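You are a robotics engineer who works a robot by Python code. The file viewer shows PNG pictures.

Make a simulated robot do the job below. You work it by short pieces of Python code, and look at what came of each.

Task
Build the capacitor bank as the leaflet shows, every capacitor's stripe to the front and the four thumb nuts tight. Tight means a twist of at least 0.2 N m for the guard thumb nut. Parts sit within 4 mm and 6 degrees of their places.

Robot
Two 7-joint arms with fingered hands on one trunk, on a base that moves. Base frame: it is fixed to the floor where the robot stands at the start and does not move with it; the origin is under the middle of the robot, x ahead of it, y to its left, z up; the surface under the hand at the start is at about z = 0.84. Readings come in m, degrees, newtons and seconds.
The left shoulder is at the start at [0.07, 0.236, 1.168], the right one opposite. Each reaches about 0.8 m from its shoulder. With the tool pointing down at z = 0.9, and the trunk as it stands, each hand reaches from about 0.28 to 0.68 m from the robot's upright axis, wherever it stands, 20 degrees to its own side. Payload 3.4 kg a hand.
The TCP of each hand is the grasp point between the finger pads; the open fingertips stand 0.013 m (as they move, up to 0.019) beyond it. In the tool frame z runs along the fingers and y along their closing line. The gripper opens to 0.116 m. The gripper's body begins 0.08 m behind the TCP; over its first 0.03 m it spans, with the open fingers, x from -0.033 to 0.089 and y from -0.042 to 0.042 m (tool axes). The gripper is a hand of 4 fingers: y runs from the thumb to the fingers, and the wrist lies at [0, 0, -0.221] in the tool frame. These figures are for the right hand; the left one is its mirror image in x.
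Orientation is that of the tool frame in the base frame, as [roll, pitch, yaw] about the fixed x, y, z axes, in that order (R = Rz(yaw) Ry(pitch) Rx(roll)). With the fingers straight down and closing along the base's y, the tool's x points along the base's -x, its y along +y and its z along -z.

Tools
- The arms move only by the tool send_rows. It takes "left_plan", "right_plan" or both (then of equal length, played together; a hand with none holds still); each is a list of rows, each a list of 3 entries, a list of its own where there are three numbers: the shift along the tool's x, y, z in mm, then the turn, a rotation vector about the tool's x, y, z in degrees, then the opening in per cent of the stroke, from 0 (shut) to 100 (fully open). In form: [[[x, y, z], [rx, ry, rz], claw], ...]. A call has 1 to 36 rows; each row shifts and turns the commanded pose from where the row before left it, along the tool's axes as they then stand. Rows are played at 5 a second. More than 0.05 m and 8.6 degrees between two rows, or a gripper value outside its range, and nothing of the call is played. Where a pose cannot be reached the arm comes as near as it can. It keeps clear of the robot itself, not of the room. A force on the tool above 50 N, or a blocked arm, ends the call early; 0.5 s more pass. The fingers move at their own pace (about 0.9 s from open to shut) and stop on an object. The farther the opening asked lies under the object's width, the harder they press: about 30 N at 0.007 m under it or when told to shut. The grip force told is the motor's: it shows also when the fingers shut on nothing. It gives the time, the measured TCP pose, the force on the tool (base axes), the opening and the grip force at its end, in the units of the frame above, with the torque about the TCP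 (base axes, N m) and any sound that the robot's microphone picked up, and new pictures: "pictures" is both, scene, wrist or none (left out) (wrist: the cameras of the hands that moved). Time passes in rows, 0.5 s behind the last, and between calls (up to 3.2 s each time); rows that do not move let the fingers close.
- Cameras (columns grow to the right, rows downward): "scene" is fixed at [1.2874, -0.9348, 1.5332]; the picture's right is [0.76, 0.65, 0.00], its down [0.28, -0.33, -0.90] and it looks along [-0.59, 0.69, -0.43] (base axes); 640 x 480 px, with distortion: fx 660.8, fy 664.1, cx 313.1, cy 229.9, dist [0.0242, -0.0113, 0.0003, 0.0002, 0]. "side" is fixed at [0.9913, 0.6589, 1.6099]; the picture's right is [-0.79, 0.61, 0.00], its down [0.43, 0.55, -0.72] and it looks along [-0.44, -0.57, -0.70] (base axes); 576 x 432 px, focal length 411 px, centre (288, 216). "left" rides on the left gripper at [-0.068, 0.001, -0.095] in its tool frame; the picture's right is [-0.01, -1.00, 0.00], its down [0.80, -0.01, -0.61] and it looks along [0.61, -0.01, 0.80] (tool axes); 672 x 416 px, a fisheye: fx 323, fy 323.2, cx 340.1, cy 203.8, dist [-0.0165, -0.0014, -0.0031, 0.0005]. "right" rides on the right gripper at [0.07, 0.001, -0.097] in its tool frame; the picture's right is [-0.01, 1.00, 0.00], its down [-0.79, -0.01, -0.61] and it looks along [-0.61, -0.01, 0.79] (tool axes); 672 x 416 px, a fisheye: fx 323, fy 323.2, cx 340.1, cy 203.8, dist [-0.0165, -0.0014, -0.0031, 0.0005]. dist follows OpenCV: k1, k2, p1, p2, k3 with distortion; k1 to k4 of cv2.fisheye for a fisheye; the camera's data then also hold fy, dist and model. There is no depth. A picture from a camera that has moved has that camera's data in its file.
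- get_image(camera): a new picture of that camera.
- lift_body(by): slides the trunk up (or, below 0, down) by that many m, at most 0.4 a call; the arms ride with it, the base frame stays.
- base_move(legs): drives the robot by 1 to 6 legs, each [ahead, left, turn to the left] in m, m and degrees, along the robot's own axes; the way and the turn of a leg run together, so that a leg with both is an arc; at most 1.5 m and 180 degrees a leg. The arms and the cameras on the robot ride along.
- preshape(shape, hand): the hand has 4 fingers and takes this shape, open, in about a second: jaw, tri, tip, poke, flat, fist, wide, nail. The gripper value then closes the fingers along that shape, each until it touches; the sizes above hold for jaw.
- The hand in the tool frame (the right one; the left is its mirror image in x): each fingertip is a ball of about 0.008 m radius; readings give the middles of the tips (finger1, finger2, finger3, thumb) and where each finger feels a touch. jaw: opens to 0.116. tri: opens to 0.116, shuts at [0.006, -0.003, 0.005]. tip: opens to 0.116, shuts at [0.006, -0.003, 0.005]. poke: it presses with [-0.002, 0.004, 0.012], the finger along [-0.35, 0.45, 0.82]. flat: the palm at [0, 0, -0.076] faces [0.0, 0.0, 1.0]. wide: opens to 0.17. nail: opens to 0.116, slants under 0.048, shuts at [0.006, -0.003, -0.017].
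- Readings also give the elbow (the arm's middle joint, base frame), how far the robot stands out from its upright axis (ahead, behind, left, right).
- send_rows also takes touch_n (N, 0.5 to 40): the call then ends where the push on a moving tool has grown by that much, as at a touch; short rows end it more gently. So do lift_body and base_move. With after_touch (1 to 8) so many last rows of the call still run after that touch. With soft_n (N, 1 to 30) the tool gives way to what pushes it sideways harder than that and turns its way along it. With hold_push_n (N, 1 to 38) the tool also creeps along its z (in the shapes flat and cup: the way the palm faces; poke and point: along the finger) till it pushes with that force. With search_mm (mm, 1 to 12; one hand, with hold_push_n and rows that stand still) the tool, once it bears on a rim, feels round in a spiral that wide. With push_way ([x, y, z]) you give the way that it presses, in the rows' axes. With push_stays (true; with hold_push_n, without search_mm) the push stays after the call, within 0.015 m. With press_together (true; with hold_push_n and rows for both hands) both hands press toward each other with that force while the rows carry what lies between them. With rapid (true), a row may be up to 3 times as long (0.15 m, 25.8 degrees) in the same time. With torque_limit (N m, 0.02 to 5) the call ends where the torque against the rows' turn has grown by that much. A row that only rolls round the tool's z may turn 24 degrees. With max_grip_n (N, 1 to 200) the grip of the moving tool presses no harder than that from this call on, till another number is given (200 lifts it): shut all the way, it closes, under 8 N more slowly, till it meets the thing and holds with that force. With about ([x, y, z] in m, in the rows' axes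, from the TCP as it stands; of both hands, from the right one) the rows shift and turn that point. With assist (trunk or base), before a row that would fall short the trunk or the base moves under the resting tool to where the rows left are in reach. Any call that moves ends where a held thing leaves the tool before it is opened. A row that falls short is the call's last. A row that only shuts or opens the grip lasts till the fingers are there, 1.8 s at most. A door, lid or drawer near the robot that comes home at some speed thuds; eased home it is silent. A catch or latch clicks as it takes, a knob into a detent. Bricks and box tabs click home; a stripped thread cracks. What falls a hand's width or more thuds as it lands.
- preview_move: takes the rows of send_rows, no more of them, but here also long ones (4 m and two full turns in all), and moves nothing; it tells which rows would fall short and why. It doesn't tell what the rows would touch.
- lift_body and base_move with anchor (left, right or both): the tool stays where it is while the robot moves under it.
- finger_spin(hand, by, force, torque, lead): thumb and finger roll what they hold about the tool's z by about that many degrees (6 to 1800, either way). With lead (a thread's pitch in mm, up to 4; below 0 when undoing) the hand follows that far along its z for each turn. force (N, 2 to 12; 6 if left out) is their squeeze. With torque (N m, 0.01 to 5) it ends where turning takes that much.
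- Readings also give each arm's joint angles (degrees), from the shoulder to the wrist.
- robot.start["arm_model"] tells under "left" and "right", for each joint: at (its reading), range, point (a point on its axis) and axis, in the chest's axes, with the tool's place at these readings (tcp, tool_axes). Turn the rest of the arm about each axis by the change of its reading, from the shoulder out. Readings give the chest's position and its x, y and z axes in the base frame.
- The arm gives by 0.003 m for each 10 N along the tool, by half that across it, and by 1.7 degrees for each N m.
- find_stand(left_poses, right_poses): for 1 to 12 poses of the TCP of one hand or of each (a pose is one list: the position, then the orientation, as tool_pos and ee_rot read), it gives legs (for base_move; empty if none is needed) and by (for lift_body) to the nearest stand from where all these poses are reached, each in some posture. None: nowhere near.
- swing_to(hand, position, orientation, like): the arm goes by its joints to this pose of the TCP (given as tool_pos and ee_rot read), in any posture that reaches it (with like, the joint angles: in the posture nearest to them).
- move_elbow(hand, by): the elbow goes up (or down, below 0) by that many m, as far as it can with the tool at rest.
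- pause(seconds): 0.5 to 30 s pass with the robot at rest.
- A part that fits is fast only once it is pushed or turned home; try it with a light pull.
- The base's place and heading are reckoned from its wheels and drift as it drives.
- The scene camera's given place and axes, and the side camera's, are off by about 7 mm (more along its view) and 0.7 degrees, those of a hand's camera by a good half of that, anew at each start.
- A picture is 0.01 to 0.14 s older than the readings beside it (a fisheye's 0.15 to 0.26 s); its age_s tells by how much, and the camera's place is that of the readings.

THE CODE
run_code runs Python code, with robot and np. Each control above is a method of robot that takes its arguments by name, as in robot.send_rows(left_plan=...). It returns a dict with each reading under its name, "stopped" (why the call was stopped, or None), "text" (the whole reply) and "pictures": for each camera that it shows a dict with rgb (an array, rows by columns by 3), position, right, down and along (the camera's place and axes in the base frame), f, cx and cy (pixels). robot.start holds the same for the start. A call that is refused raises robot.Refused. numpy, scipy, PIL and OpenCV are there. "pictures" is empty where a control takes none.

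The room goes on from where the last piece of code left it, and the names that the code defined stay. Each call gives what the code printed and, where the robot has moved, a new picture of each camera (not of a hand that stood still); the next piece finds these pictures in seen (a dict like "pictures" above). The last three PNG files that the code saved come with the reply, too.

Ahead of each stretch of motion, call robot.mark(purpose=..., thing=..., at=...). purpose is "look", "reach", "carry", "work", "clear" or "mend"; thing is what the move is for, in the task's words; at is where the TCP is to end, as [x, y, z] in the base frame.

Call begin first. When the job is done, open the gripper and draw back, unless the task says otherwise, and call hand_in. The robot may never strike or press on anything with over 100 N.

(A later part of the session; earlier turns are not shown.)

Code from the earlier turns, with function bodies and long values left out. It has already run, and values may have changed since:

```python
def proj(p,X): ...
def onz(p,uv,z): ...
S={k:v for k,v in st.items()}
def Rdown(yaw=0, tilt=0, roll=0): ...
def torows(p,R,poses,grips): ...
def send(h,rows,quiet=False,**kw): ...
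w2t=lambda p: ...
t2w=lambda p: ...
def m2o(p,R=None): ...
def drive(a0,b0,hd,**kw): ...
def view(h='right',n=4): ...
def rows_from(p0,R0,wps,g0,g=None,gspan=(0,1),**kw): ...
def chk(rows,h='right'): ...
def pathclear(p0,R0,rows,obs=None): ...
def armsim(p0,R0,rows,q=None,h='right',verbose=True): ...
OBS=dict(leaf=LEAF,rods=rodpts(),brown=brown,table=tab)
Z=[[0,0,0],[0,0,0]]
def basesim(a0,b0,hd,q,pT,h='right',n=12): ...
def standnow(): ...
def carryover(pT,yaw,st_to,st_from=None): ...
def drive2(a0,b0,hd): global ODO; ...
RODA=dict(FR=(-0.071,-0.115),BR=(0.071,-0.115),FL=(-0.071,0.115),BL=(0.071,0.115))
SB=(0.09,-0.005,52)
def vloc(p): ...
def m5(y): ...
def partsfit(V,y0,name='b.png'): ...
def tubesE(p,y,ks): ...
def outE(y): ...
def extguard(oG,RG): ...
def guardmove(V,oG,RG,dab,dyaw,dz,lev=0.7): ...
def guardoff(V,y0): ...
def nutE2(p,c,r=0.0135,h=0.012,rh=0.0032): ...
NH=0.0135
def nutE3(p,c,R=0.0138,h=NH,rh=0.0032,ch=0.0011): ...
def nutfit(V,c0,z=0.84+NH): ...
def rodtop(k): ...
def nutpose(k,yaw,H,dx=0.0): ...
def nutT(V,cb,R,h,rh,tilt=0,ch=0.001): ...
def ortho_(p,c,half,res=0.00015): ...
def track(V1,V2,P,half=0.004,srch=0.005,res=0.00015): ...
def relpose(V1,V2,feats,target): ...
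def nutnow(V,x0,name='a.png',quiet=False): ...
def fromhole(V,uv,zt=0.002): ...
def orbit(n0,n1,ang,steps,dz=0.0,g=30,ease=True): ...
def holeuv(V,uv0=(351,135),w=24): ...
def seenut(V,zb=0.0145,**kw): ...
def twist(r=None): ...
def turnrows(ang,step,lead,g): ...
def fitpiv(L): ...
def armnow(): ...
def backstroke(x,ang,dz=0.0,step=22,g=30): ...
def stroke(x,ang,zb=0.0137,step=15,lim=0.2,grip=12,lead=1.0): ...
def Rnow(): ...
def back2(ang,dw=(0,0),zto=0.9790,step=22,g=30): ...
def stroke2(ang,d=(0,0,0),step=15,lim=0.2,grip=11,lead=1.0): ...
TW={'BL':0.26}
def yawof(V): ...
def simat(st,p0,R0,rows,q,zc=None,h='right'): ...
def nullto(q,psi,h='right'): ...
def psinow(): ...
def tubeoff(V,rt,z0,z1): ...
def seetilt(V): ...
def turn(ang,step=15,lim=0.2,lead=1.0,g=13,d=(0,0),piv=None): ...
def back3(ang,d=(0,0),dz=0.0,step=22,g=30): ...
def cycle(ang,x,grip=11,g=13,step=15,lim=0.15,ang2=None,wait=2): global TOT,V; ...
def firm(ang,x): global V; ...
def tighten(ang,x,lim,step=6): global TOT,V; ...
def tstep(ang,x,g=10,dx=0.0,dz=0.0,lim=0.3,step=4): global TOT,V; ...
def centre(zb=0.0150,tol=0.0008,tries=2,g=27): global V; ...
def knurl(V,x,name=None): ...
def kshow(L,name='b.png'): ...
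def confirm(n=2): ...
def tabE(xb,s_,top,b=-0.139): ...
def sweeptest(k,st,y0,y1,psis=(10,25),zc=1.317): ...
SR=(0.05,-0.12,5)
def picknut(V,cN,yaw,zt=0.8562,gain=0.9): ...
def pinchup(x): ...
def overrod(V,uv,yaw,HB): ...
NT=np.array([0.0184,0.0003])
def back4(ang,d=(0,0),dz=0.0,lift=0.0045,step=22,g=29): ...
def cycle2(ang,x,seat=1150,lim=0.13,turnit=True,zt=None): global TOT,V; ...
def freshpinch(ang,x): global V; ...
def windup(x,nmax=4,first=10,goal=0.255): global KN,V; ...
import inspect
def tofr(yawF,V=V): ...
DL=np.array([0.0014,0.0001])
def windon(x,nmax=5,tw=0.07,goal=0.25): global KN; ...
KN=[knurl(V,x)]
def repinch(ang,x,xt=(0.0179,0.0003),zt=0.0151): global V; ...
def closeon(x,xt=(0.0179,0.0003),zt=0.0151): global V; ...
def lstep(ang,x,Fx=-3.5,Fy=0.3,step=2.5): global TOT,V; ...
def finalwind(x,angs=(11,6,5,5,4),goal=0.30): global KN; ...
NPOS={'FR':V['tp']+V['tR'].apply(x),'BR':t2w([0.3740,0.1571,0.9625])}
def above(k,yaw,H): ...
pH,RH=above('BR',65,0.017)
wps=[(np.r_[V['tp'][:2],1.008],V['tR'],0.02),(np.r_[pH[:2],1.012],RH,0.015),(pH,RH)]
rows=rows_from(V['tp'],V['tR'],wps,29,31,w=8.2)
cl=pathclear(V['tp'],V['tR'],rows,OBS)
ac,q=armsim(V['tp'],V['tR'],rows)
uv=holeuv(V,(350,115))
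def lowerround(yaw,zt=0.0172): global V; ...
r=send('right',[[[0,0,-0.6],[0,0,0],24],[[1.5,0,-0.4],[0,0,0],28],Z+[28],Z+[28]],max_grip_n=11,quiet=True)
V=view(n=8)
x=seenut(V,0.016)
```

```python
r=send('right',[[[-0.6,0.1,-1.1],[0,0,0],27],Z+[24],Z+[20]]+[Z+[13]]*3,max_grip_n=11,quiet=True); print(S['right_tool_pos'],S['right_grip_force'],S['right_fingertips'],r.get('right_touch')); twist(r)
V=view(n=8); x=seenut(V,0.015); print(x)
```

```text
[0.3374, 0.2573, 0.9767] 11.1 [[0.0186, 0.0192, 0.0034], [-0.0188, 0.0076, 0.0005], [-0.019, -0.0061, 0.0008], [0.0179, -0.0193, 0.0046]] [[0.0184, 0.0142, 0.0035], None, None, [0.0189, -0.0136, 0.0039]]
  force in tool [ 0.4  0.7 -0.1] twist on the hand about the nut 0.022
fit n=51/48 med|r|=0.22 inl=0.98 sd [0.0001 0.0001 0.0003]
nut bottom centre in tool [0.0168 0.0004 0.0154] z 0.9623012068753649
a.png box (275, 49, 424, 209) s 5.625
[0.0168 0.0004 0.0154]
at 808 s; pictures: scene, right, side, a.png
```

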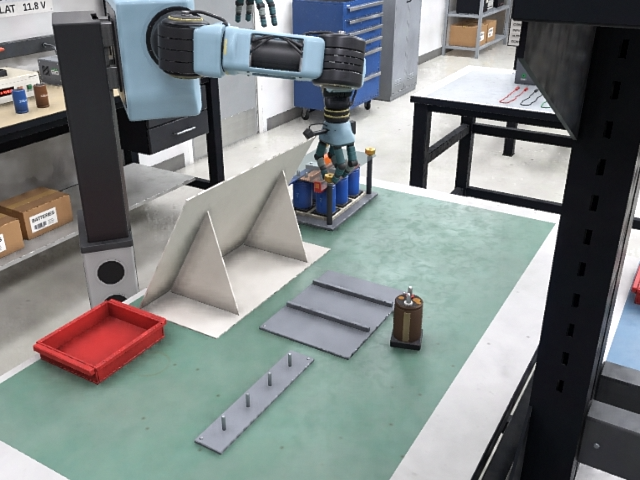

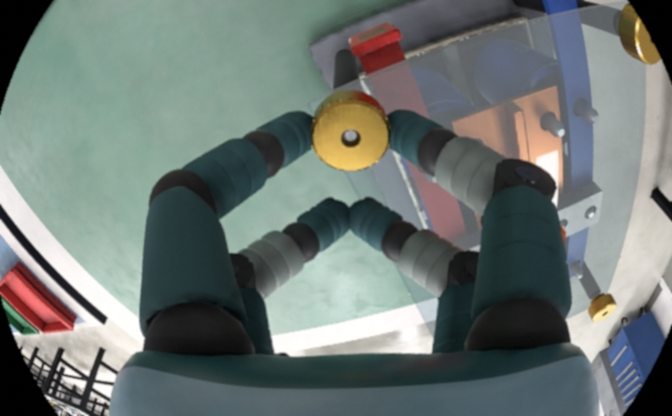

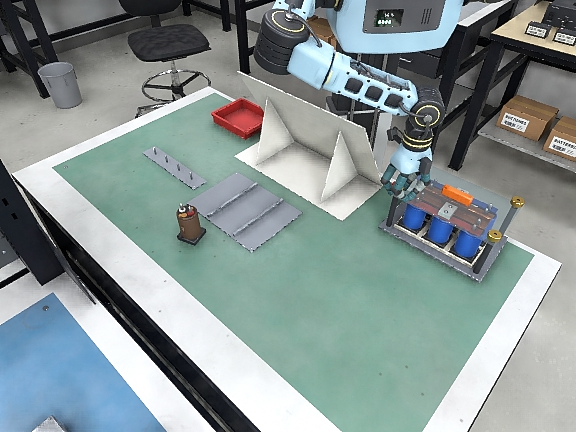

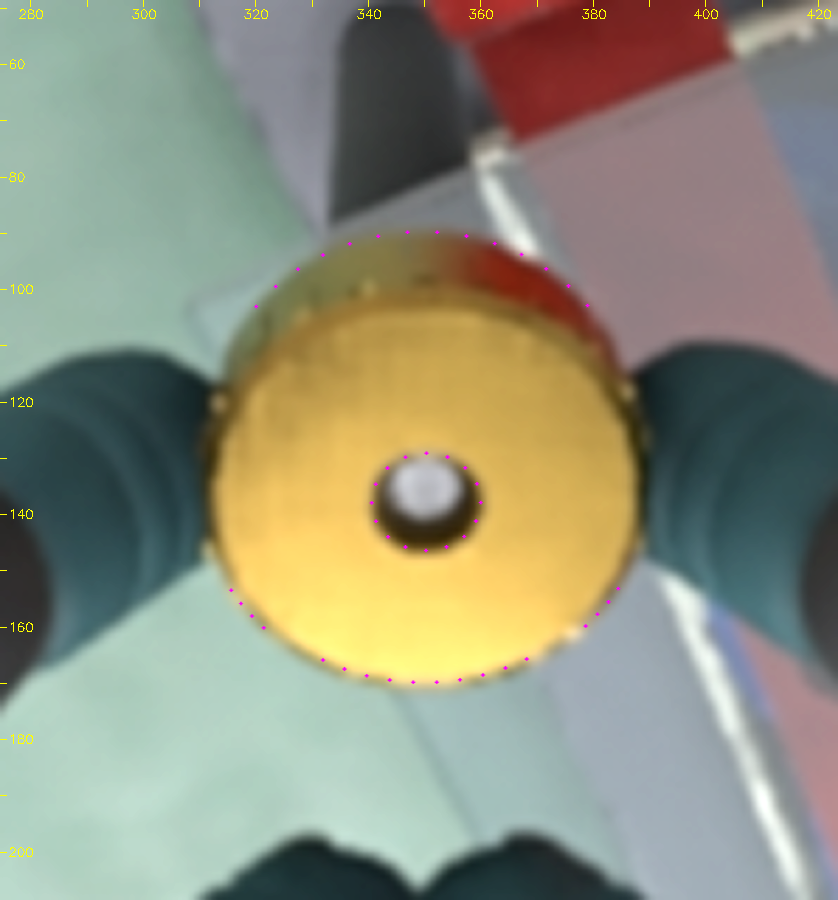

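```python
robot.mark(purpose='work',thing='back right thumb nut',at=[float(v) for v in S['right_tool_pos']])
def finalwind(x,angs=(11,6,5,5,4),goal=0.30):
    global KN
    KN=[knurl(V,x)]; ts=[]
    for a in angs:
        if not(0.0157<x[0]<0.0200) or S['right_fingertips'][0][1]-S['right_fingertips'][3][1]<0.033 or np.linalg.norm(S['right_ft_force'])>9: print('stop: check'); break
        r,x=lstep(a,x,Fx=float(np.clip(-2.5-(x[0]-0.017)*1500,-5,-0.5))); KN.append(knurl(V,x)); ts.append(round(float(r['twist']),3))
        if r['stopped'] or r['twist']>goal+0.015 or (len(ts)>1 and (np.mean(ts[-2:])>goal-0.01 or ts[-1]<max(ts)-0.08)): break
    kshow(KN); print(ts); return x
r=send('right',[Z+[5]]*3,max_grip_n=30,quiet=True); print(S['right_grip_force'],S['right_fingertips'],r.get('right_touch')); twist(r)
V=view(); x=seenut(V,0.015,quiet=True)
x=finalwind(x,(12,6,6,5))
```

```text
14.2 [[0.0193, 0.0197, 0.0048], [-0.0181, 0.0061, -0.0002], [-0.019, -0.0061, 0.0008], [0.0192, -0.0182, 0.0045]] [[0.0197, 0.0144, 0.0054], None, None, [0.0196, -0.0128, 0.0043]]
  force in tool [-1.   0.2  0. ] twist on the hand about the nut -0.046
fit n=51/48 med|r|=0.16 inl=0.92 sd [0.0001 0.0001 0.0003]
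nut bottom centre in tool [0.0177 0.0005 0.0151] z 0.9628658759156711
  turned 11.9 d 0.21 0.06 None tips [0.0194, 0.0155, 0.0051] [0.0194, -0.0146, 0.0034] [[0.0188, 0.0125, 0.0036], None, None, [0.018, -0.0136, 0.0032]] []
  force in tool [-1.6  0.7 -0.1] twist on the hand about the nut 0.032
fit n=51/48 med|r|=0.21 inl=0.82 sd [0.0001 0.0001 0.0003]
nut bottom centre in tool [0.0156 0.0005 0.015 ] z 0.9629528584368433
stop: check
[0.032]
at 811 s; pictures: scene, right, side, b.png
```

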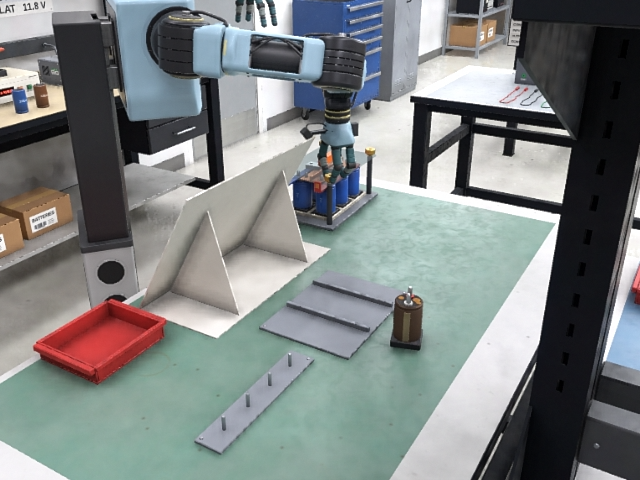

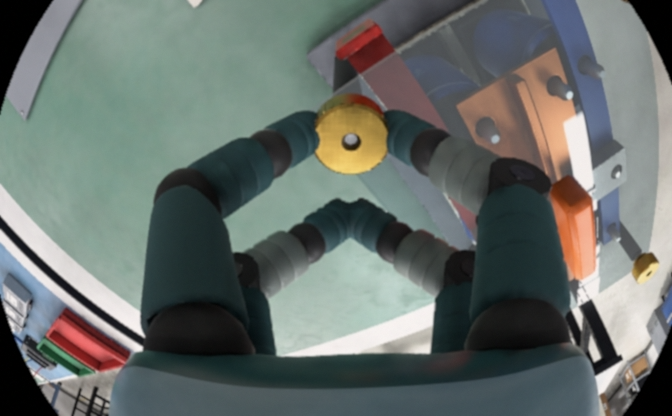

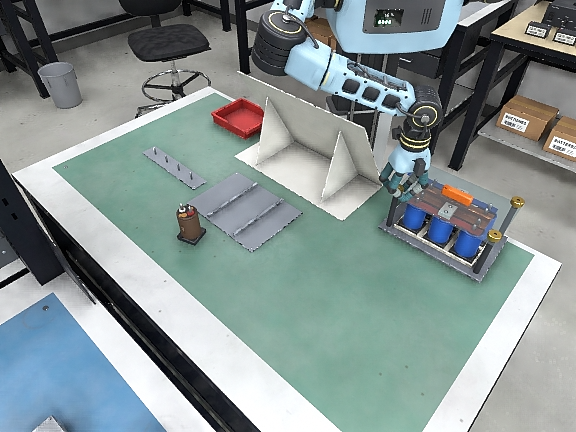

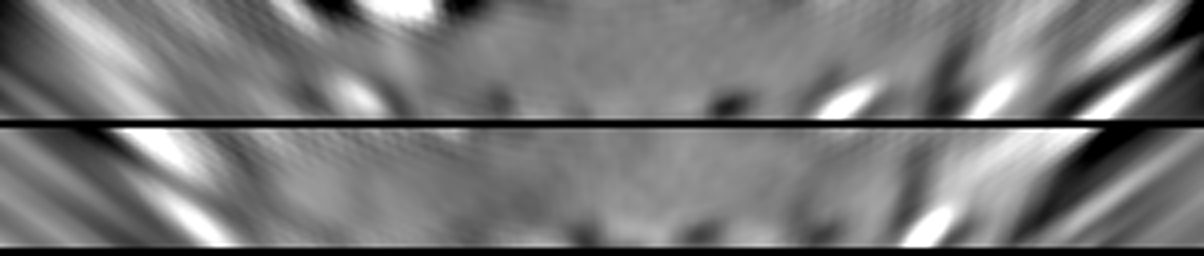

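```python
r=send('right',[[[0,0,-0.3],[0,0,0],24],[[-1.5,0,0],[0,0,0],28],Z+[28],Z+[28]],max_grip_n=11,quiet=True); print(S['right_tool_pos'],S['right_fingertips'],r.get('right_touch')); twist(r)
V=view(n=8); x=seenut(V,0.016,quiet=True); print(x)
x=closeon(x,xt=(0.0177,0.0002),zt=0.0153); print(x)
```

```text
[0.3414, 0.2567, 0.9773] [[0.0188, 0.0245, 0.0053], [-0.0195, 0.0241, 0.0037], [-0.0185, -0.0241, 0.0053], [0.0192, -0.0238, 0.0038]] None
  force in tool [-0.2 -0.1  0. ] twist on the hand about the nut 0.028
fit n=51/48 med|r|=0.18 inl=0.84 sd [0.0002 0.0001 0.0003]
nut bottom centre in tool [0.0173 0.0007 0.0161] z 0.9631622138077688
[0.0173 0.0007 0.0161]
[-0.3525  0.4063  0.5428]
11.5 [[0.0193, 0.0189, 0.0043], [-0.0194, 0.0068, 0.0003], [-0.0192, -0.006, -0.0001], [0.0189, -0.018, 0.004]] [[0.0188, 0.0128, 0.0044], None, None, [0.0178, -0.0129, 0.004]]
  force in tool [0.4 1.  0. ] twist on the hand about the nut -0.032
fit n=51/48 med|r|=0.19 inl=0.90 sd [0.0001 0.0001 0.0003]
nut bottom centre in tool [0.0178 0.     0.0158] z 0.9632740550491004
a.png box (274, 46, 423, 207) s 5.590062111801243
[0.0178 0.     0.0158]
at 814 s; pictures: scene, right, side, a.png
```

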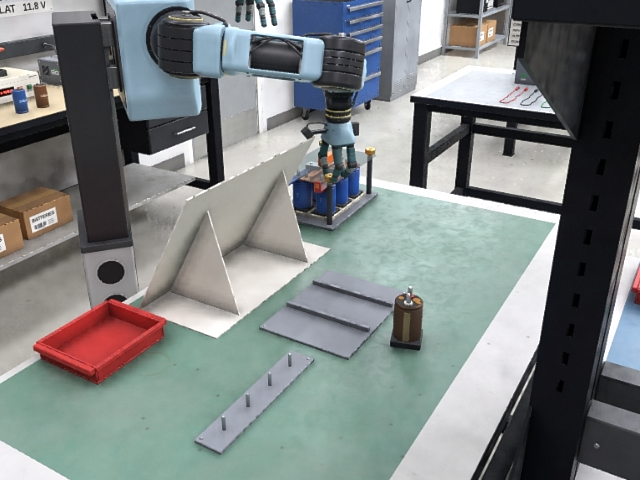

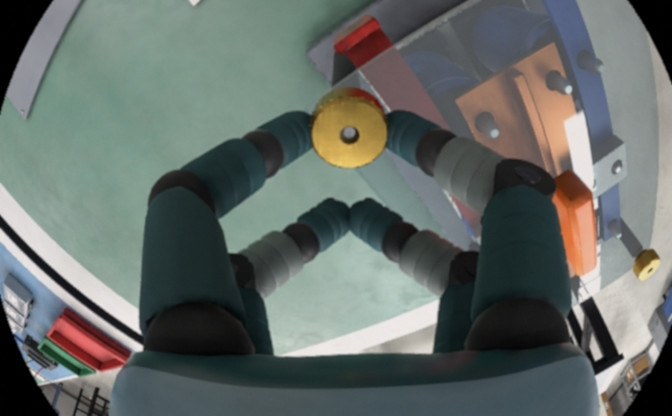

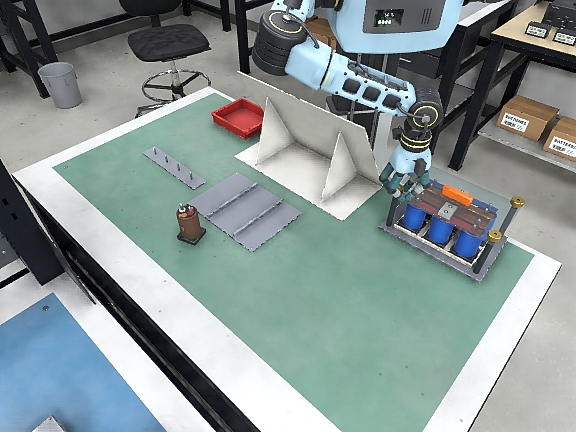

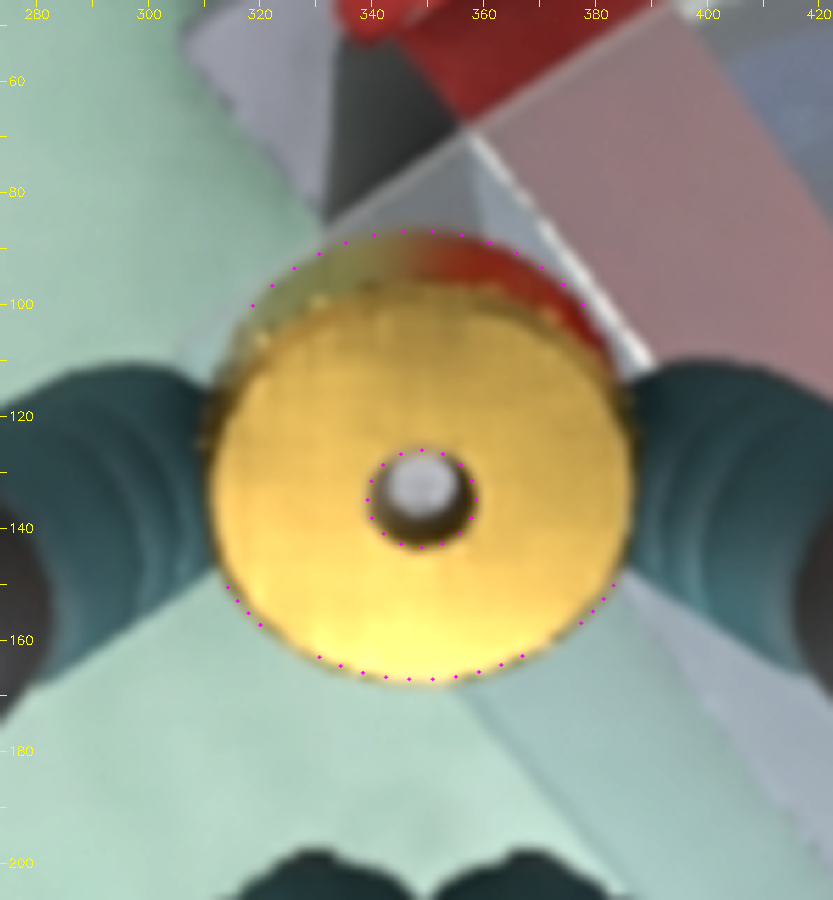

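```python
r=send('right',[[[0.2,0.1,0.4],[0,0,0],5],Z+[5],Z+[5]],max_grip_n=30,quiet=True); print(S['right_grip_force'],S['right_fingertips'],r.get('right_touch')); twist(r)
V=view(); x=seenut(V,0.015,quiet=True)
if S['right_grip_force']>27: x=finalwind(x,(11,6,6,5))
```

```text
30.3 [[0.0189, 0.0181, 0.0041], [-0.0193, 0.0058, -0.0009], [-0.019, -0.0055, -0.0015], [0.0192, -0.0177, 0.0033]] [[0.0185, 0.0126, 0.0036], None, None, [0.0182, -0.0135, 0.0033]]
  force in tool [ 0.4 -0.2 -0.2] twist on the hand about the nut -0.044
fit n=51/48 med|r|=0.24 inl=0.84 sd [0.0001 0.0001 0.0003]
nut bottom centre in tool [0.0177 0.0003 0.0157] z 0.9629141502676126
  turned 10.7 d 0.46 -0.15 None tips [0.0189, 0.0181, 0.0041] [0.018, -0.0171, 0.0041] [[0.018, 0.0135, 0.0038], None, None, [0.0179, -0.0134, 0.0028]] []
  force in tool [-1.4 -2.1 -1.5] twist on the hand about the nut 0.242
fit n=51/48 med|r|=0.16 inl=0.92 sd [0.0001 0.0001 0.0003]
nut bottom centre in tool [0.0171 0.0001 0.0157] z 0.962491346722815
  turned 5.8 d 0.17 -0.31 None tips [0.0189, 0.0181, 0.0041] [0.0176, -0.0181, 0.003] [[0.0187, 0.0128, 0.0032], None, None, [0.0177, -0.0125, 0.002]] []
  force in tool [ 0.3 -0.3 -1.1] twist on the hand about the nut 0.254
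fit n=51/48 med|r|=0.18 inl=0.86 sd [0.0001 0.0001 0.0003]
nut bottom centre in tool [0.0174 0.0001 0.0154] z 0.9625053173444287
  turned 5.9 d 0.43 -0.08 None tips [0.0189, 0.0181, 0.0041] [0.0176, -0.0181, 0.003] [[0.0174, 0.0135, 0.0038], None, None, [0.0183, -0.0133, 0.0028]] []
  force in tool [ 1.2 -1.4 -1.7] twist on the hand about the nut 0.305
fit n=51/48 med|r|=0.17 inl=0.94 sd [0.0001 0.0001 0.0003]
nut bottom centre in tool [0.0173 0.     0.0156] z 0.962391887290719
  turned 5.3 d 0.54 -0.22 None tips [0.0189, 0.0181, 0.0041] [0.0176, -0.0181, 0.003] [[0.0185, 0.0135, 0.0042], None, None, [0.0183, -0.0126, 0.0028]] []
  force in tool [-1.2  1.1 -1.5] twist on the hand about the nut 0.350
fit n=51/48 med|r|=0.19 inl=0.88 sd [0.0001 0.0001 0.0003]
nut bottom centre in tool [ 0.0172 -0.      0.0155] z 0.9622995153987123
[0.242, 0.254, 0.305, 0.35]
at 819 s; pictures: scene, right, side, b.png
```

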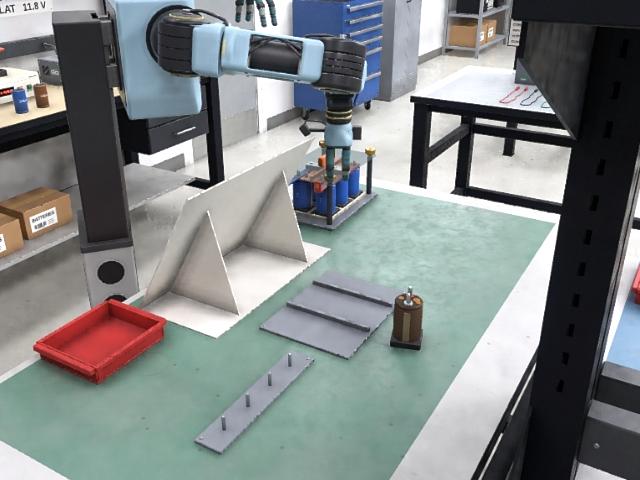

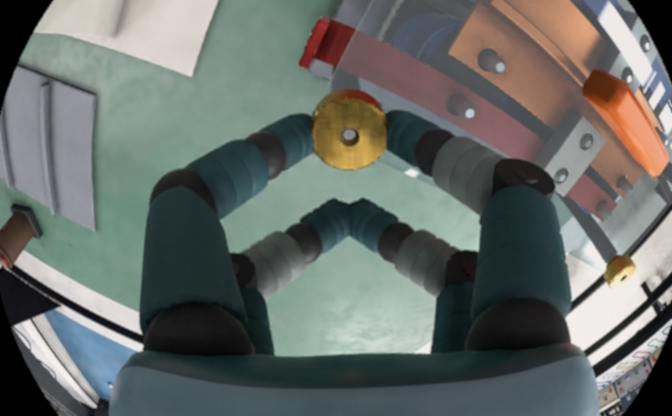

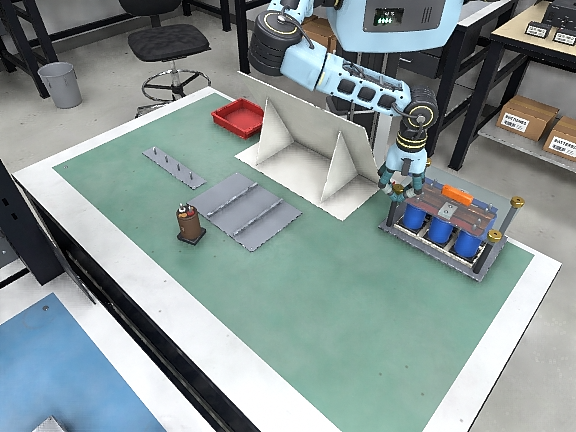

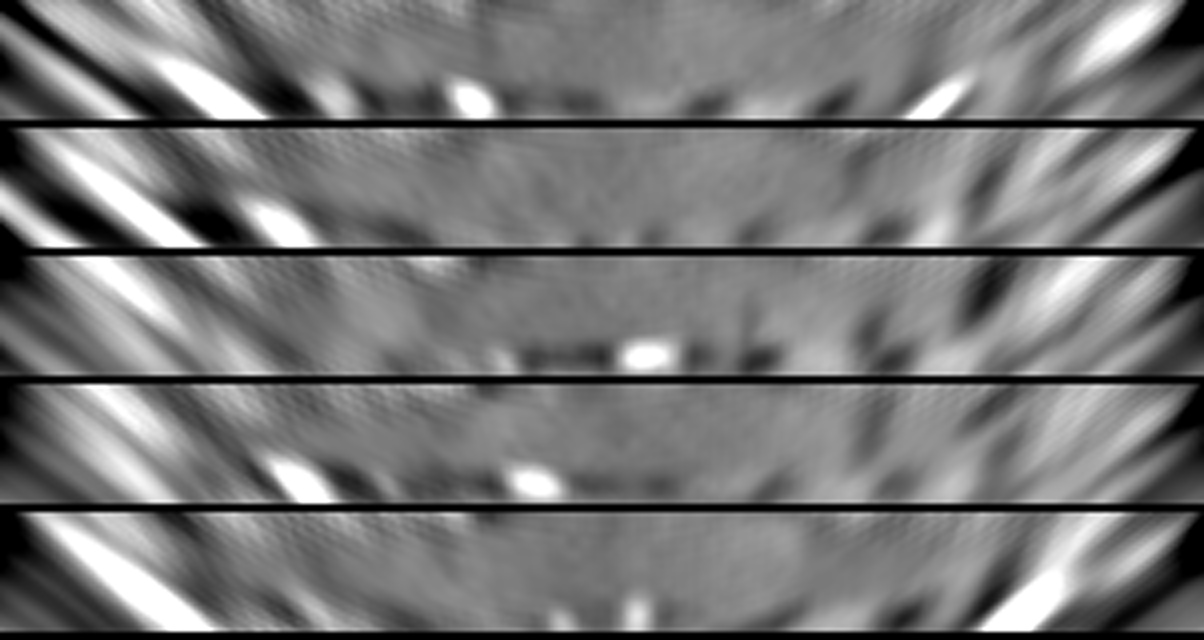

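```python
TW['BR']=0.33; NPOS['BR']=V['tp']+V['tR'].apply(x)
print(SB,SR,standnow(),w2t(NPOS['BR']),w2t(NPOS['FR']),[ (k,w2t(rodtop(k))) for k in RODA]); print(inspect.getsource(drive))
import re
src=''
import linecache
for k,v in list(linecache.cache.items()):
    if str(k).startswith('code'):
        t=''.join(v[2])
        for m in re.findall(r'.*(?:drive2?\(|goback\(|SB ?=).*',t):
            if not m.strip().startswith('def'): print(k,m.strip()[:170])
```

```text
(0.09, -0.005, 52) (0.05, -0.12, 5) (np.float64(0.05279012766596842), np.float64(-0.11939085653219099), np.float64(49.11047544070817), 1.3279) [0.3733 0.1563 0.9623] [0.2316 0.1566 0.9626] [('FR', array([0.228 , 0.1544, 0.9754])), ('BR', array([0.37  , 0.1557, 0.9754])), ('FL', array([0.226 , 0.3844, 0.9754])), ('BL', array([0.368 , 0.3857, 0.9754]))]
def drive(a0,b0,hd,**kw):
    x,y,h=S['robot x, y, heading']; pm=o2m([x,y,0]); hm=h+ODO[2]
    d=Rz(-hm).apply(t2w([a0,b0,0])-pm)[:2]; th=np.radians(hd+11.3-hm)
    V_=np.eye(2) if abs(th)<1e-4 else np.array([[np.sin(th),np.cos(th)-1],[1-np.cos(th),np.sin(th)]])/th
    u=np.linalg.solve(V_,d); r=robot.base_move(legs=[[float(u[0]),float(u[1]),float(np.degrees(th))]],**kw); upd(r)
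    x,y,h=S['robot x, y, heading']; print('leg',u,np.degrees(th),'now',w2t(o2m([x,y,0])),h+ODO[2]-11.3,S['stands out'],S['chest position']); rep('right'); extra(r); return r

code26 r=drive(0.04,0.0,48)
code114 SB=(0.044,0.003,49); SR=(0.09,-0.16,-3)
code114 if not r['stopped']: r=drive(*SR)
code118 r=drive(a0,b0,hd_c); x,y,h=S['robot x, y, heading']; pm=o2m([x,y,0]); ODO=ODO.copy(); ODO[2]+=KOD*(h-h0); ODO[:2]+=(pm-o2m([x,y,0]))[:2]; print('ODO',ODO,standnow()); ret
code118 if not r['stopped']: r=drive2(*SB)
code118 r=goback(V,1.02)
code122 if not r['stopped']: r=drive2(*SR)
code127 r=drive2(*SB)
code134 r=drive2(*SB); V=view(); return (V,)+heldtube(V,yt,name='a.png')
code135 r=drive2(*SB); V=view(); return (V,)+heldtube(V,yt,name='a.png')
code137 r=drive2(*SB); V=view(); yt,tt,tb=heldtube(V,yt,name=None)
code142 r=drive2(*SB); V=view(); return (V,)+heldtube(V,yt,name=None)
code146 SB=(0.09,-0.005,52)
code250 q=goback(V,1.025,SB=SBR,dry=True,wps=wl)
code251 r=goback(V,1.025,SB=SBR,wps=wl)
at 819 s; pictures: none, as the robot has not moved
```

```python
NPOS['BL']=t2w([0.3713,0.3863,0.9625]); NPOS['FL']=t2w([0.2296,0.3866,0.9625])
SL=(0.06,-0.005,49.1)
robot.mark(purpose='clear',thing='back right thumb nut',at=[float(v) for v in m2o(np.r_[V['tp'][:2],1.015])])
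r=send('right',[Z+[29]],max_grip_n=11,quiet=True); V=view(); print(yawof(V)-11.3)
pH,RH=above('BL',35,0.019)
pT,yT=carryover(w2t(pH)+[0,0,0.018],35,SL); print(pT,yT)
wps=[(np.r_[V['tp'][:2],1.015],V['tR'],0.02),(t2w(pT),Rdown(yT+11.3))]
rows=rows_from(V['tp'],V['tR'],wps,29,31,w=8.2); cl=pathclear(V['tp'],V['tR'],rows,OBS); ac,q=armsim(V['tp'],V['tR'],rows); chk(rows); bc=basesim(*SL,q,pT)
assert cl['leaf'][0]>20 and ac>0.04 and bc>0.04
robot.mark(purpose='reach',thing='back left thumb nut',at=[float(v) for v in m2o(pH-[0,0,0.019])])
r=send('right',rows)
if not r['stopped']: r=drive2(*SL)
V=view(); print(w2t(V['tp']),proj(V,(NPOS['BL']+[0,0,NH])[None]))
```

```text
25.205992787503167
[0.3789 0.282  1.0145] 35.01047544070817
clearance mm,row,sphere {'leaf': (56, 0, 24), 'rods': (16, 0, 12), 'brown': (422, 0, 3), 'table': (128, 0, 0)}
arm clearance mm 56 row 0 Dmax 0.518 q end [  85.    5. -100.   65.   90.  -79.  -15.] psi 6 elbow [ 0.452  -0.0078  1.296 ]
drive: leaflet clearance 123 tcp path [[0.376, 0.277, 1.015], [0.378, 0.308, 1.015], [0.38, 0.339, 1.015], [0.382, 0.37, 1.015]] [0.383 0.391 1.015] column a max 0.110
t 822.3 stopped None
right pos [0.3099, 0.3648, 1.0143] rot [179.9, -0.2, -131.5] F [0.1, 0.9, -0.3] T [0.03, 0.0, -0.01] w 0.0358 gf 0.0 q [85.1, 4.5, -99.2, 64.3, 89.8, -79.1, -15.8] elb [0.4486, 0.0931, 1.2953]
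  > right joints allow a turn about the tool's z of: [190.0, -150.0]
t 824.3 stopped None
leg [0.0912 0.0694] -0.010478584283454495 now [ 0.0629 -0.0079  0.    ] 49.01047544070818 [0.566, 0.263, 0.579, 0.298] [0.0684, 0.0096, 1.3217]
right pos [0.2928, 0.4738, 1.0152] rot [179.8, -0.1, -131.6] F [-0.1, 0.8, 0.1] T [0.01, 0.05, 0.01] w 0.0358 gf 0.0 q [85.2, 4.6, -99.2, 64.6, 89.7, -78.9, -15.6] elb [0.4302, 0.2054, 1.2939]
ODO [-0.0071 -0.0003 -2.188 ] (np.float64(0.06288309172291191), np.float64(-0.007868607287722979), np.float64(49.012005440708165), 1.3217)
[0.387  0.3942 1.0151] [[352.5428 101.9843]]
at 824 s; pictures: scene, right, left, side
```

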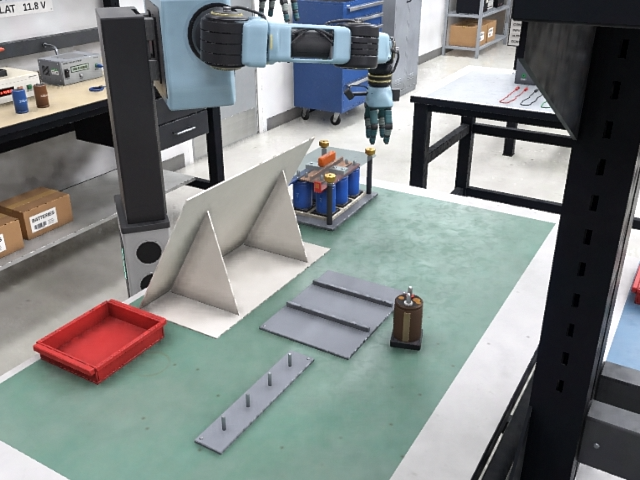

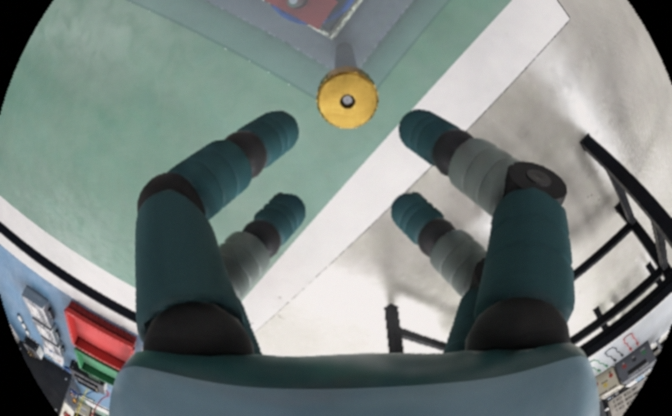

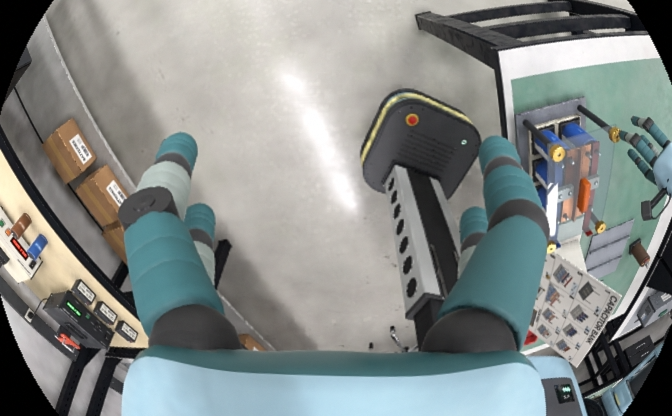

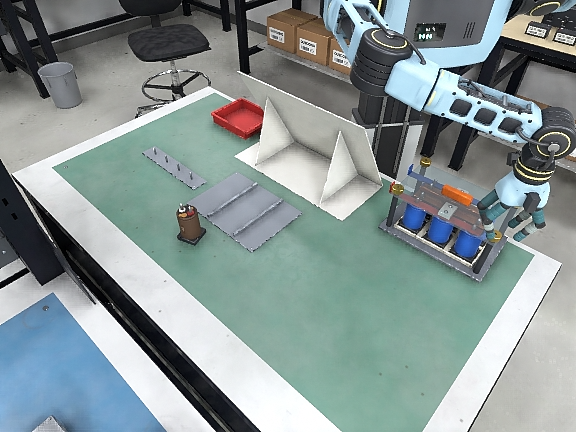

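```python
def lowerround(yaw,uv0,zt=0.0180):
    global V
    V=view(); uv=holeuv(V,uv0); cN=nutfit(V,onz(V,uv,0.9625+NH),z=0.9625+NH)
    tR=Rdown(yaw+11.3); tp=cN-tR.apply([0.0179,0.0003,0]); d=(tp-V['tp'])*0.9; dz=V['tp'][2]-(0.9625+zt); print('shift',d[:2]*1000,'dz',dz); assert abs(d[:2]).max()<0.012
    poses=[(V['tp']+np.r_[d[:2]*f,-dz*g],tR) for f,g in[(0.7,0.2),(1,0.5),(1,0.75),(1,0.92),(1,1),(1,1),(1,1)]]
    rows=torows(V['tp'],V['tR'],poses,[31,31,31,30,29,29,29]); ac,_=armsim(V['tp'],V['tR'],rows+orbit(NT+DL,NT+DL,40,5,g=13)); assert ac>0.04
    r=send('right',rows,touch_n=4,quiet=True); print(r['stopped'],r.get('right_touch'),S['right_tool_pos'],S['right_ft_force'])
    V=view(); return r,seenut(V,0.017,quiet=True)
r,x=lowerround(35,(348,101))
if not r['stopped']: x=closeon(x,xt=(0.0177,0.0002),zt=0.0156); print(x)
```

```text
fit n=38/38 med|r|=0.18 inl=0.87 sd [0.0001 0.0001 0.0001 0.0001]
nut [0.3723 0.384  0.976 ] R [0.014  0.0033] in tool [ 0.0179 -0.      0.0391]
shift [ 0.0994 -0.0995] dz 0.0345860961472827
arm clearance mm 112 row 6 Dmax 0.525 q end [  82.    7. -101.   67.   87.  -76.   26.] psi 5 elbow [0.467  0.0954 1.2765]
None None [0.2917, 0.4761, 0.9793] [-0.1, 0.6, -0.3]
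fit n=51/48 med|r|=0.13 inl=0.82 sd [0.0001 0.0001 0.0003]
nut bottom centre in tool [0.0172 0.0011 0.019 ] z 0.9620428805969572
[-0.4295  0.6909  2.    ]
10.9 [[0.019, 0.0189, 0.0034], [-0.0187, 0.0068, 0.0004], [-0.0189, -0.0065, 0.0004], [0.0179, -0.019, 0.004]] [[0.0186, 0.0128, 0.0041], None, None, [0.0187, -0.0133, 0.0043]]
  force in tool [-0.9  1.1 -0.9] twist on the hand about the nut -0.041
fit n=51/48 med|r|=0.18 inl=0.92 sd [0.0001 0.0001 0.0003]
nut bottom centre in tool [ 0.0171 -0.      0.0164] z 0.9618182737619544
a.png box (274, 48, 422, 207) s 5.660377358490566
[ 0.0171 -0.      0.0164]
at 828 s; pictures: scene, right, side, a.png
```

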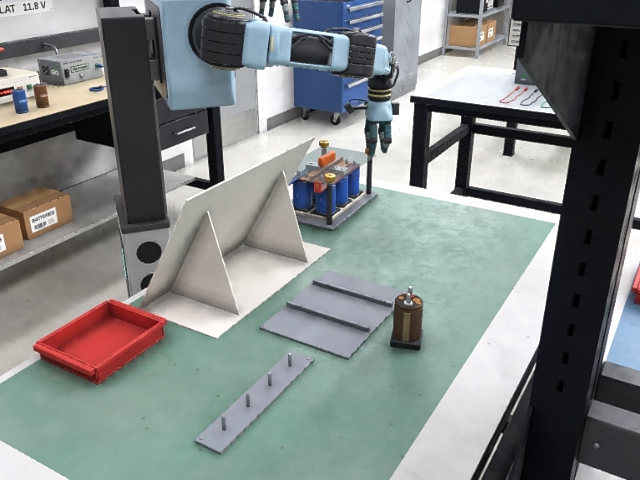

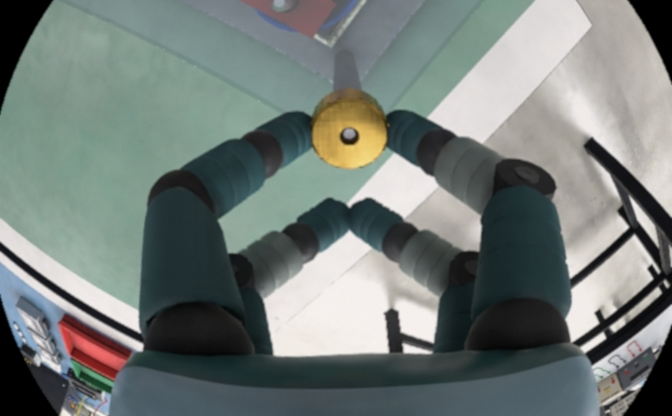

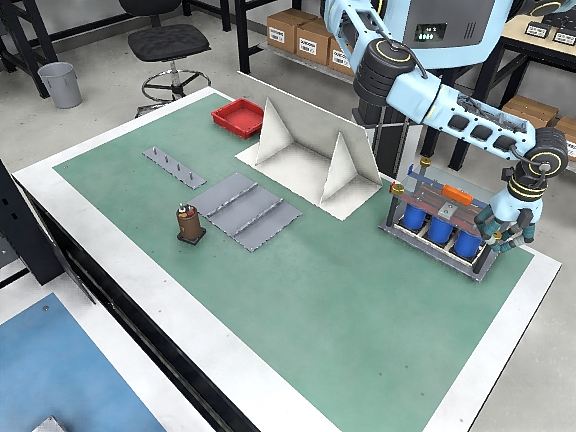

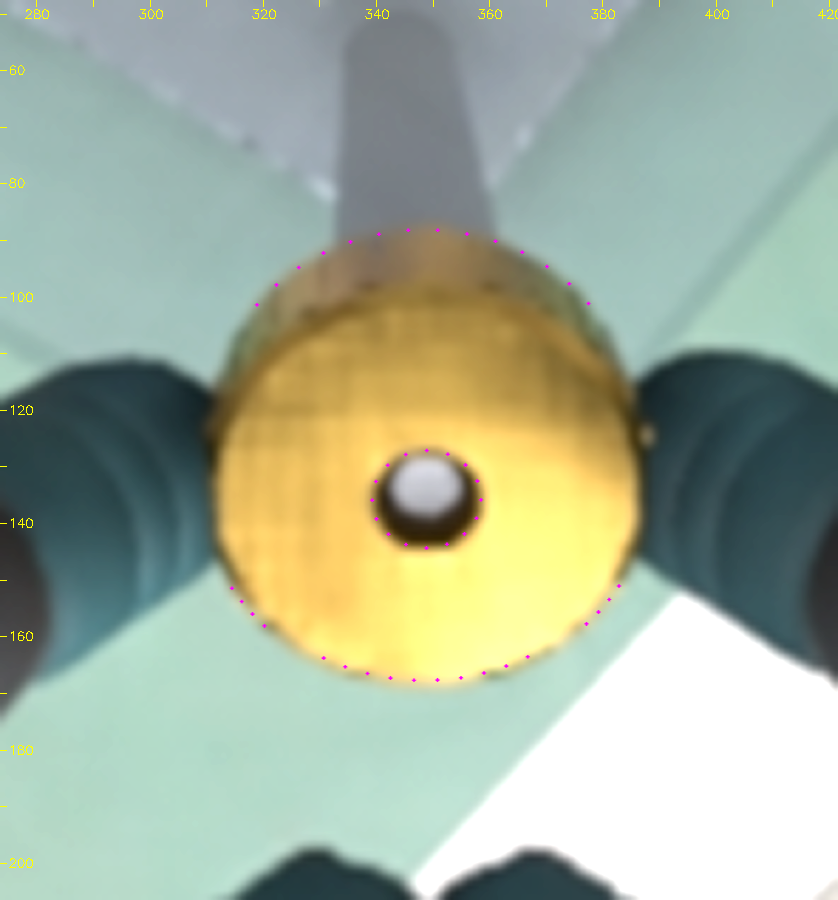

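```python
robot.mark(purpose='work',thing='back left thumb nut',at=[float(v) for v in S['right_tool_pos']])
r=send('right',[[[0,0.1,0.5],[0,0,0],5],Z+[5],Z+[5]],max_grip_n=30,quiet=True); print(S['right_grip_force'],S['right_fingertips'],r.get('right_touch')); twist(r)
V=view(); x=seenut(V,0.015,quiet=True)
if S['right_grip_force']>27: x=finalwind(x,(12,6,6,5))
```

```text
29.8 [[0.0192, 0.0176, 0.0033], [-0.0196, 0.0043, -0.0008], [-0.0189, -0.0049, 0.0006], [0.018, -0.0181, 0.0029]] [[0.02, 0.0137, 0.0046], None, None, [0.0186, -0.0127, 0.0028]]
  force in tool [-3.2  1.3 -1.3] twist on the hand about the nut -0.056
fit n=51/48 med|r|=0.14 inl=0.90 sd [0.0001 0.0001 0.0003]
nut bottom centre in tool [0.0183 0.0003 0.0157] z 0.963620652575425
  turned 11.7 d 0.07 0.07 None tips [0.0192, 0.0176, 0.0033] [0.018, -0.0173, 0.0024] [[0.019, 0.0127, 0.0041], None, None, [0.0182, -0.0138, 0.0032]] []
  force in tool [-1.6  0.7 -1.6] twist on the hand about the nut 0.082
fit n=51/48 med|r|=0.14 inl=0.96 sd [0.0001 0.0001 0.0003]
nut bottom centre in tool [0.017  0.0006 0.016 ] z 0.9620794568228138
  turned 5.7 d 0.12 0.05 None tips [0.0192, 0.0176, 0.0033] [0.018, -0.0173, 0.0024] [[0.0177, 0.0127, 0.004], None, None, [0.0176, -0.0128, 0.0033]] []
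  force in tool [ 1.6  1.  -1.1] twist on the hand about the nut 0.238
fit n=51/48 med|r|=0.16 inl=0.88 sd [0.0001 0.0001 0.0003]
nut bottom centre in tool [0.0161 0.0004 0.0161] z 0.962737701157901
  turned 6.0 d 0.37 0.09 None tips [0.0192, 0.0176, 0.0033] [0.018, -0.0173, 0.0024] [[0.0179, 0.014, 0.0041], None, None, [0.0178, -0.0124, 0.0029]] []
  force in tool [ 1.7  1.7 -1.4] twist on the hand about the nut 0.300
fit n=51/48 med|r|=0.16 inl=0.92 sd [0.0001 0.0001 0.0003]
nut bottom centre in tool [0.0168 0.0004 0.0161] z 0.96242401816427
  turned 4.8 d 0.51 0.18 None tips [0.0192, 0.0176, 0.0033] [0.0184, -0.0179, 0.0028] [[0.0177, 0.0122, 0.0039], None, None, [0.0177, -0.0133, 0.003]] []
  force in tool [-1.1  1.4 -0.2] twist on the hand about the nut 0.306
fit n=51/48 med|r|=0.18 inl=0.86 sd [0.0002 0.0001 0.0004]
nut bottom centre in tool [0.0167 0.0004 0.0156] z 0.9632896955588245
[0.082, 0.238, 0.3, 0.306]
at 833 s; pictures: scene, right, side, b.png
```

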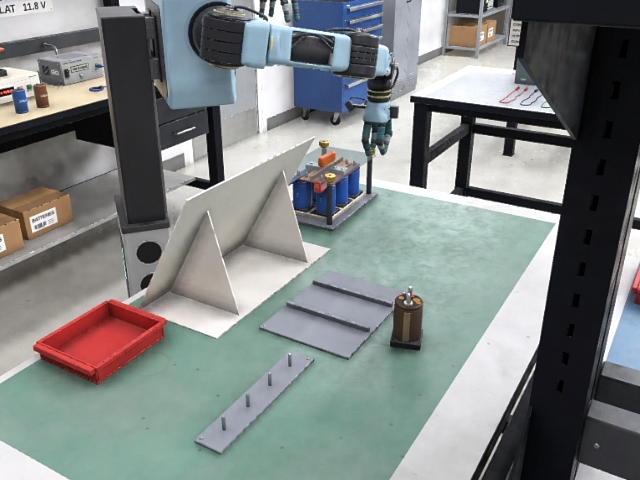

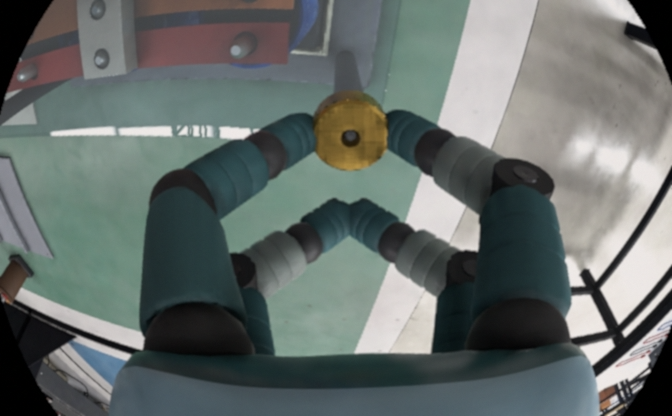

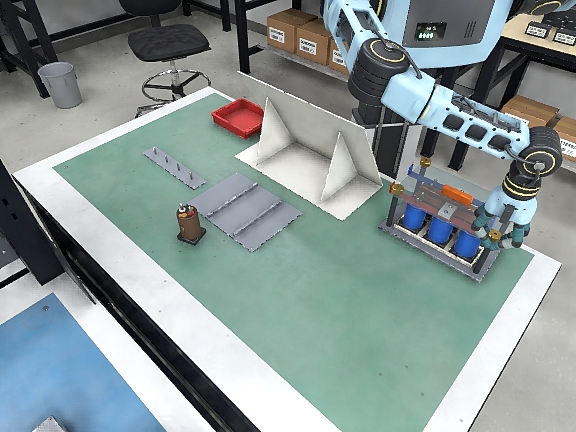

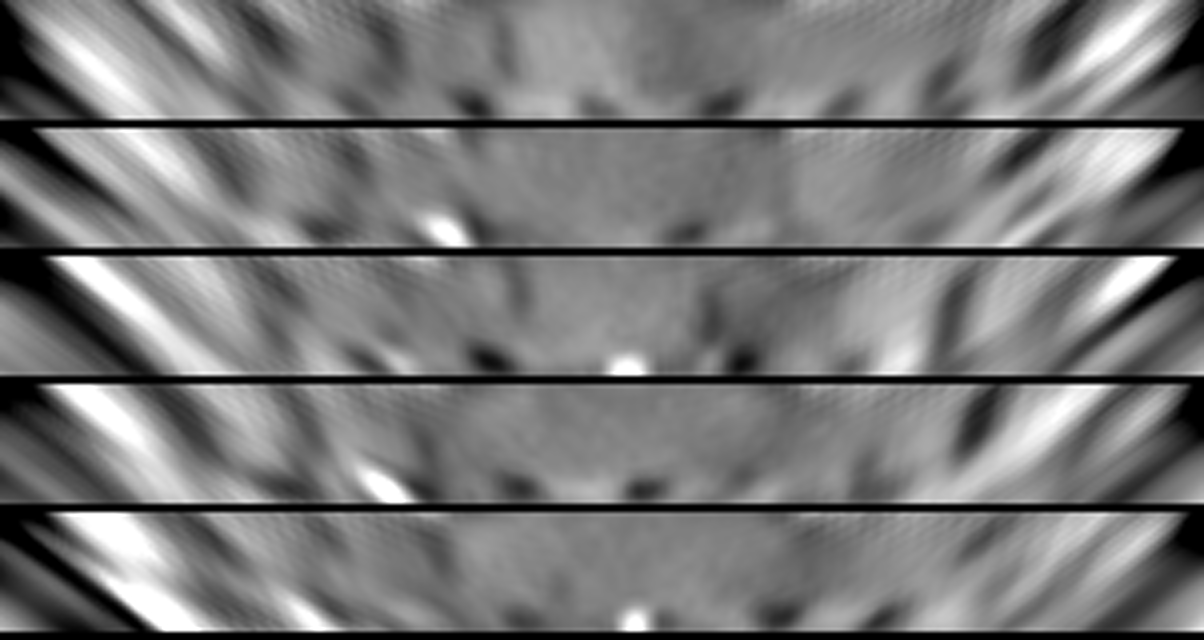

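```python
TW['BL']=0.30; NPOS['BL']=V['tp']+V['tR'].apply(x); NPOS['FL']=NPOS['BL']+NPOS['FR']-NPOS['BR']; print(w2t(NPOS['BL']),w2t(NPOS['FL']))
robot.mark(purpose='clear',thing='back left thumb nut',at=[float(v) for v in m2o(np.r_[V['tp'][:2],1.008])])
r=send('right',[Z+[29]],max_grip_n=11,quiet=True); V=view()
pH,RH=above('FL',25,0.02)
wps=[(np.r_[V['tp'][:2],1.008],V['tR'],0.02),(np.r_[pH[:2],1.012],RH,0.015),(pH,RH)]
rows=rows_from(V['tp'],V['tR'],wps,29,31,w=8.2); cl=pathclear(V['tp'],V['tR'],rows,OBS); ac,q=armsim(V['tp'],V['tR'],rows); chk(rows)
assert cl['leaf'][0]>20 and ac>0.04
robot.mark(purpose='reach',thing='front left thumb nut',at=[float(v) for v in m2o(pH-[0,0,0.02])])
r=send('right',rows)
r,x=lowerround(25,(349,112))
if not r['stopped']: x=closeon(x,xt=(0.0177,0.0002),zt=0.0156); print(x)
```

```text
[0.3728 0.3873 0.9633] [0.2311 0.3876 0.9636]
clearance mm,row,sphere {'leaf': (272, 1, 15), 'rods': (17, 0, 12), 'brown': (604, 0, 3), 'table': (132, 0, 0)}
arm clearance mm 115 row 5 Dmax 0.514 q end [  82.   -9. -100.   67.   86.  -79.   12.] psi 3 elbow [0.4027 0.1398 1.28  ]
t 836.1 stopped None
right pos [0.1584, 0.4404, 0.9938] rot [-179.9, 0.2, -141.7] F [-1.3, 0.3, 0.1] T [-0.01, 0.01, -0.02] w 0.0352 gf 0.1 q [81.3, -9.3, -100.3, 67.2, 85.2, -78.6, 11.7] elb [0.3676, 0.2241, 1.2803]
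  > right joints allow a turn about the tool's z of: [160.0, -180.0]
fit n=38/38 med|r|=0.16 inl=0.89 sd [0.0001 0.0001 0.0001 0.0001]
nut [0.2311 0.3867 0.976 ] R [0.0139 0.0033] in tool [0.0182 0.0005 0.0191]
shift [-0.2684 -0.0004] dz 0.01468899445346683
arm clearance mm 104 row 11 Dmax 0.515 q end [  79.   -7. -101.   72.   83.  -78.   54.] psi 1 elbow [0.4133 0.1331 1.2694]
None None [0.1564, 0.4414, 0.9791] [0.0, -0.8, 0.5]
fit n=50/48 med|r|=0.21 inl=0.86 sd [0.0001 0.0001 0.0004]
nut bottom centre in tool [ 0.0179 -0.0005  0.0182] z 0.9621529551400327
[ 0.1269 -0.5751  1.8452]
10.2 [[0.0191, 0.019, 0.0042], [-0.0191, 0.0063, -0.0003], [-0.0192, -0.0066, -0.0006], [0.0179, -0.0179, 0.0042]] [[0.0185, 0.0137, 0.0039], None, None, [0.0191, -0.0133, 0.0045]]
  force in tool [ 0.4  0.2 -0. ] twist on the hand about the nut 0.013
fit n=51/48 med|r|=0.20 inl=0.82 sd [0.0001 0.0001 0.0003]
nut bottom centre in tool [0.0182 0.0005 0.0156] z 0.9629390136254674
a.png box (275, 46, 424, 206) s 5.625
[0.0182 0.0005 0.0156]
at 839 s; pictures: scene, right, side, a.png
```

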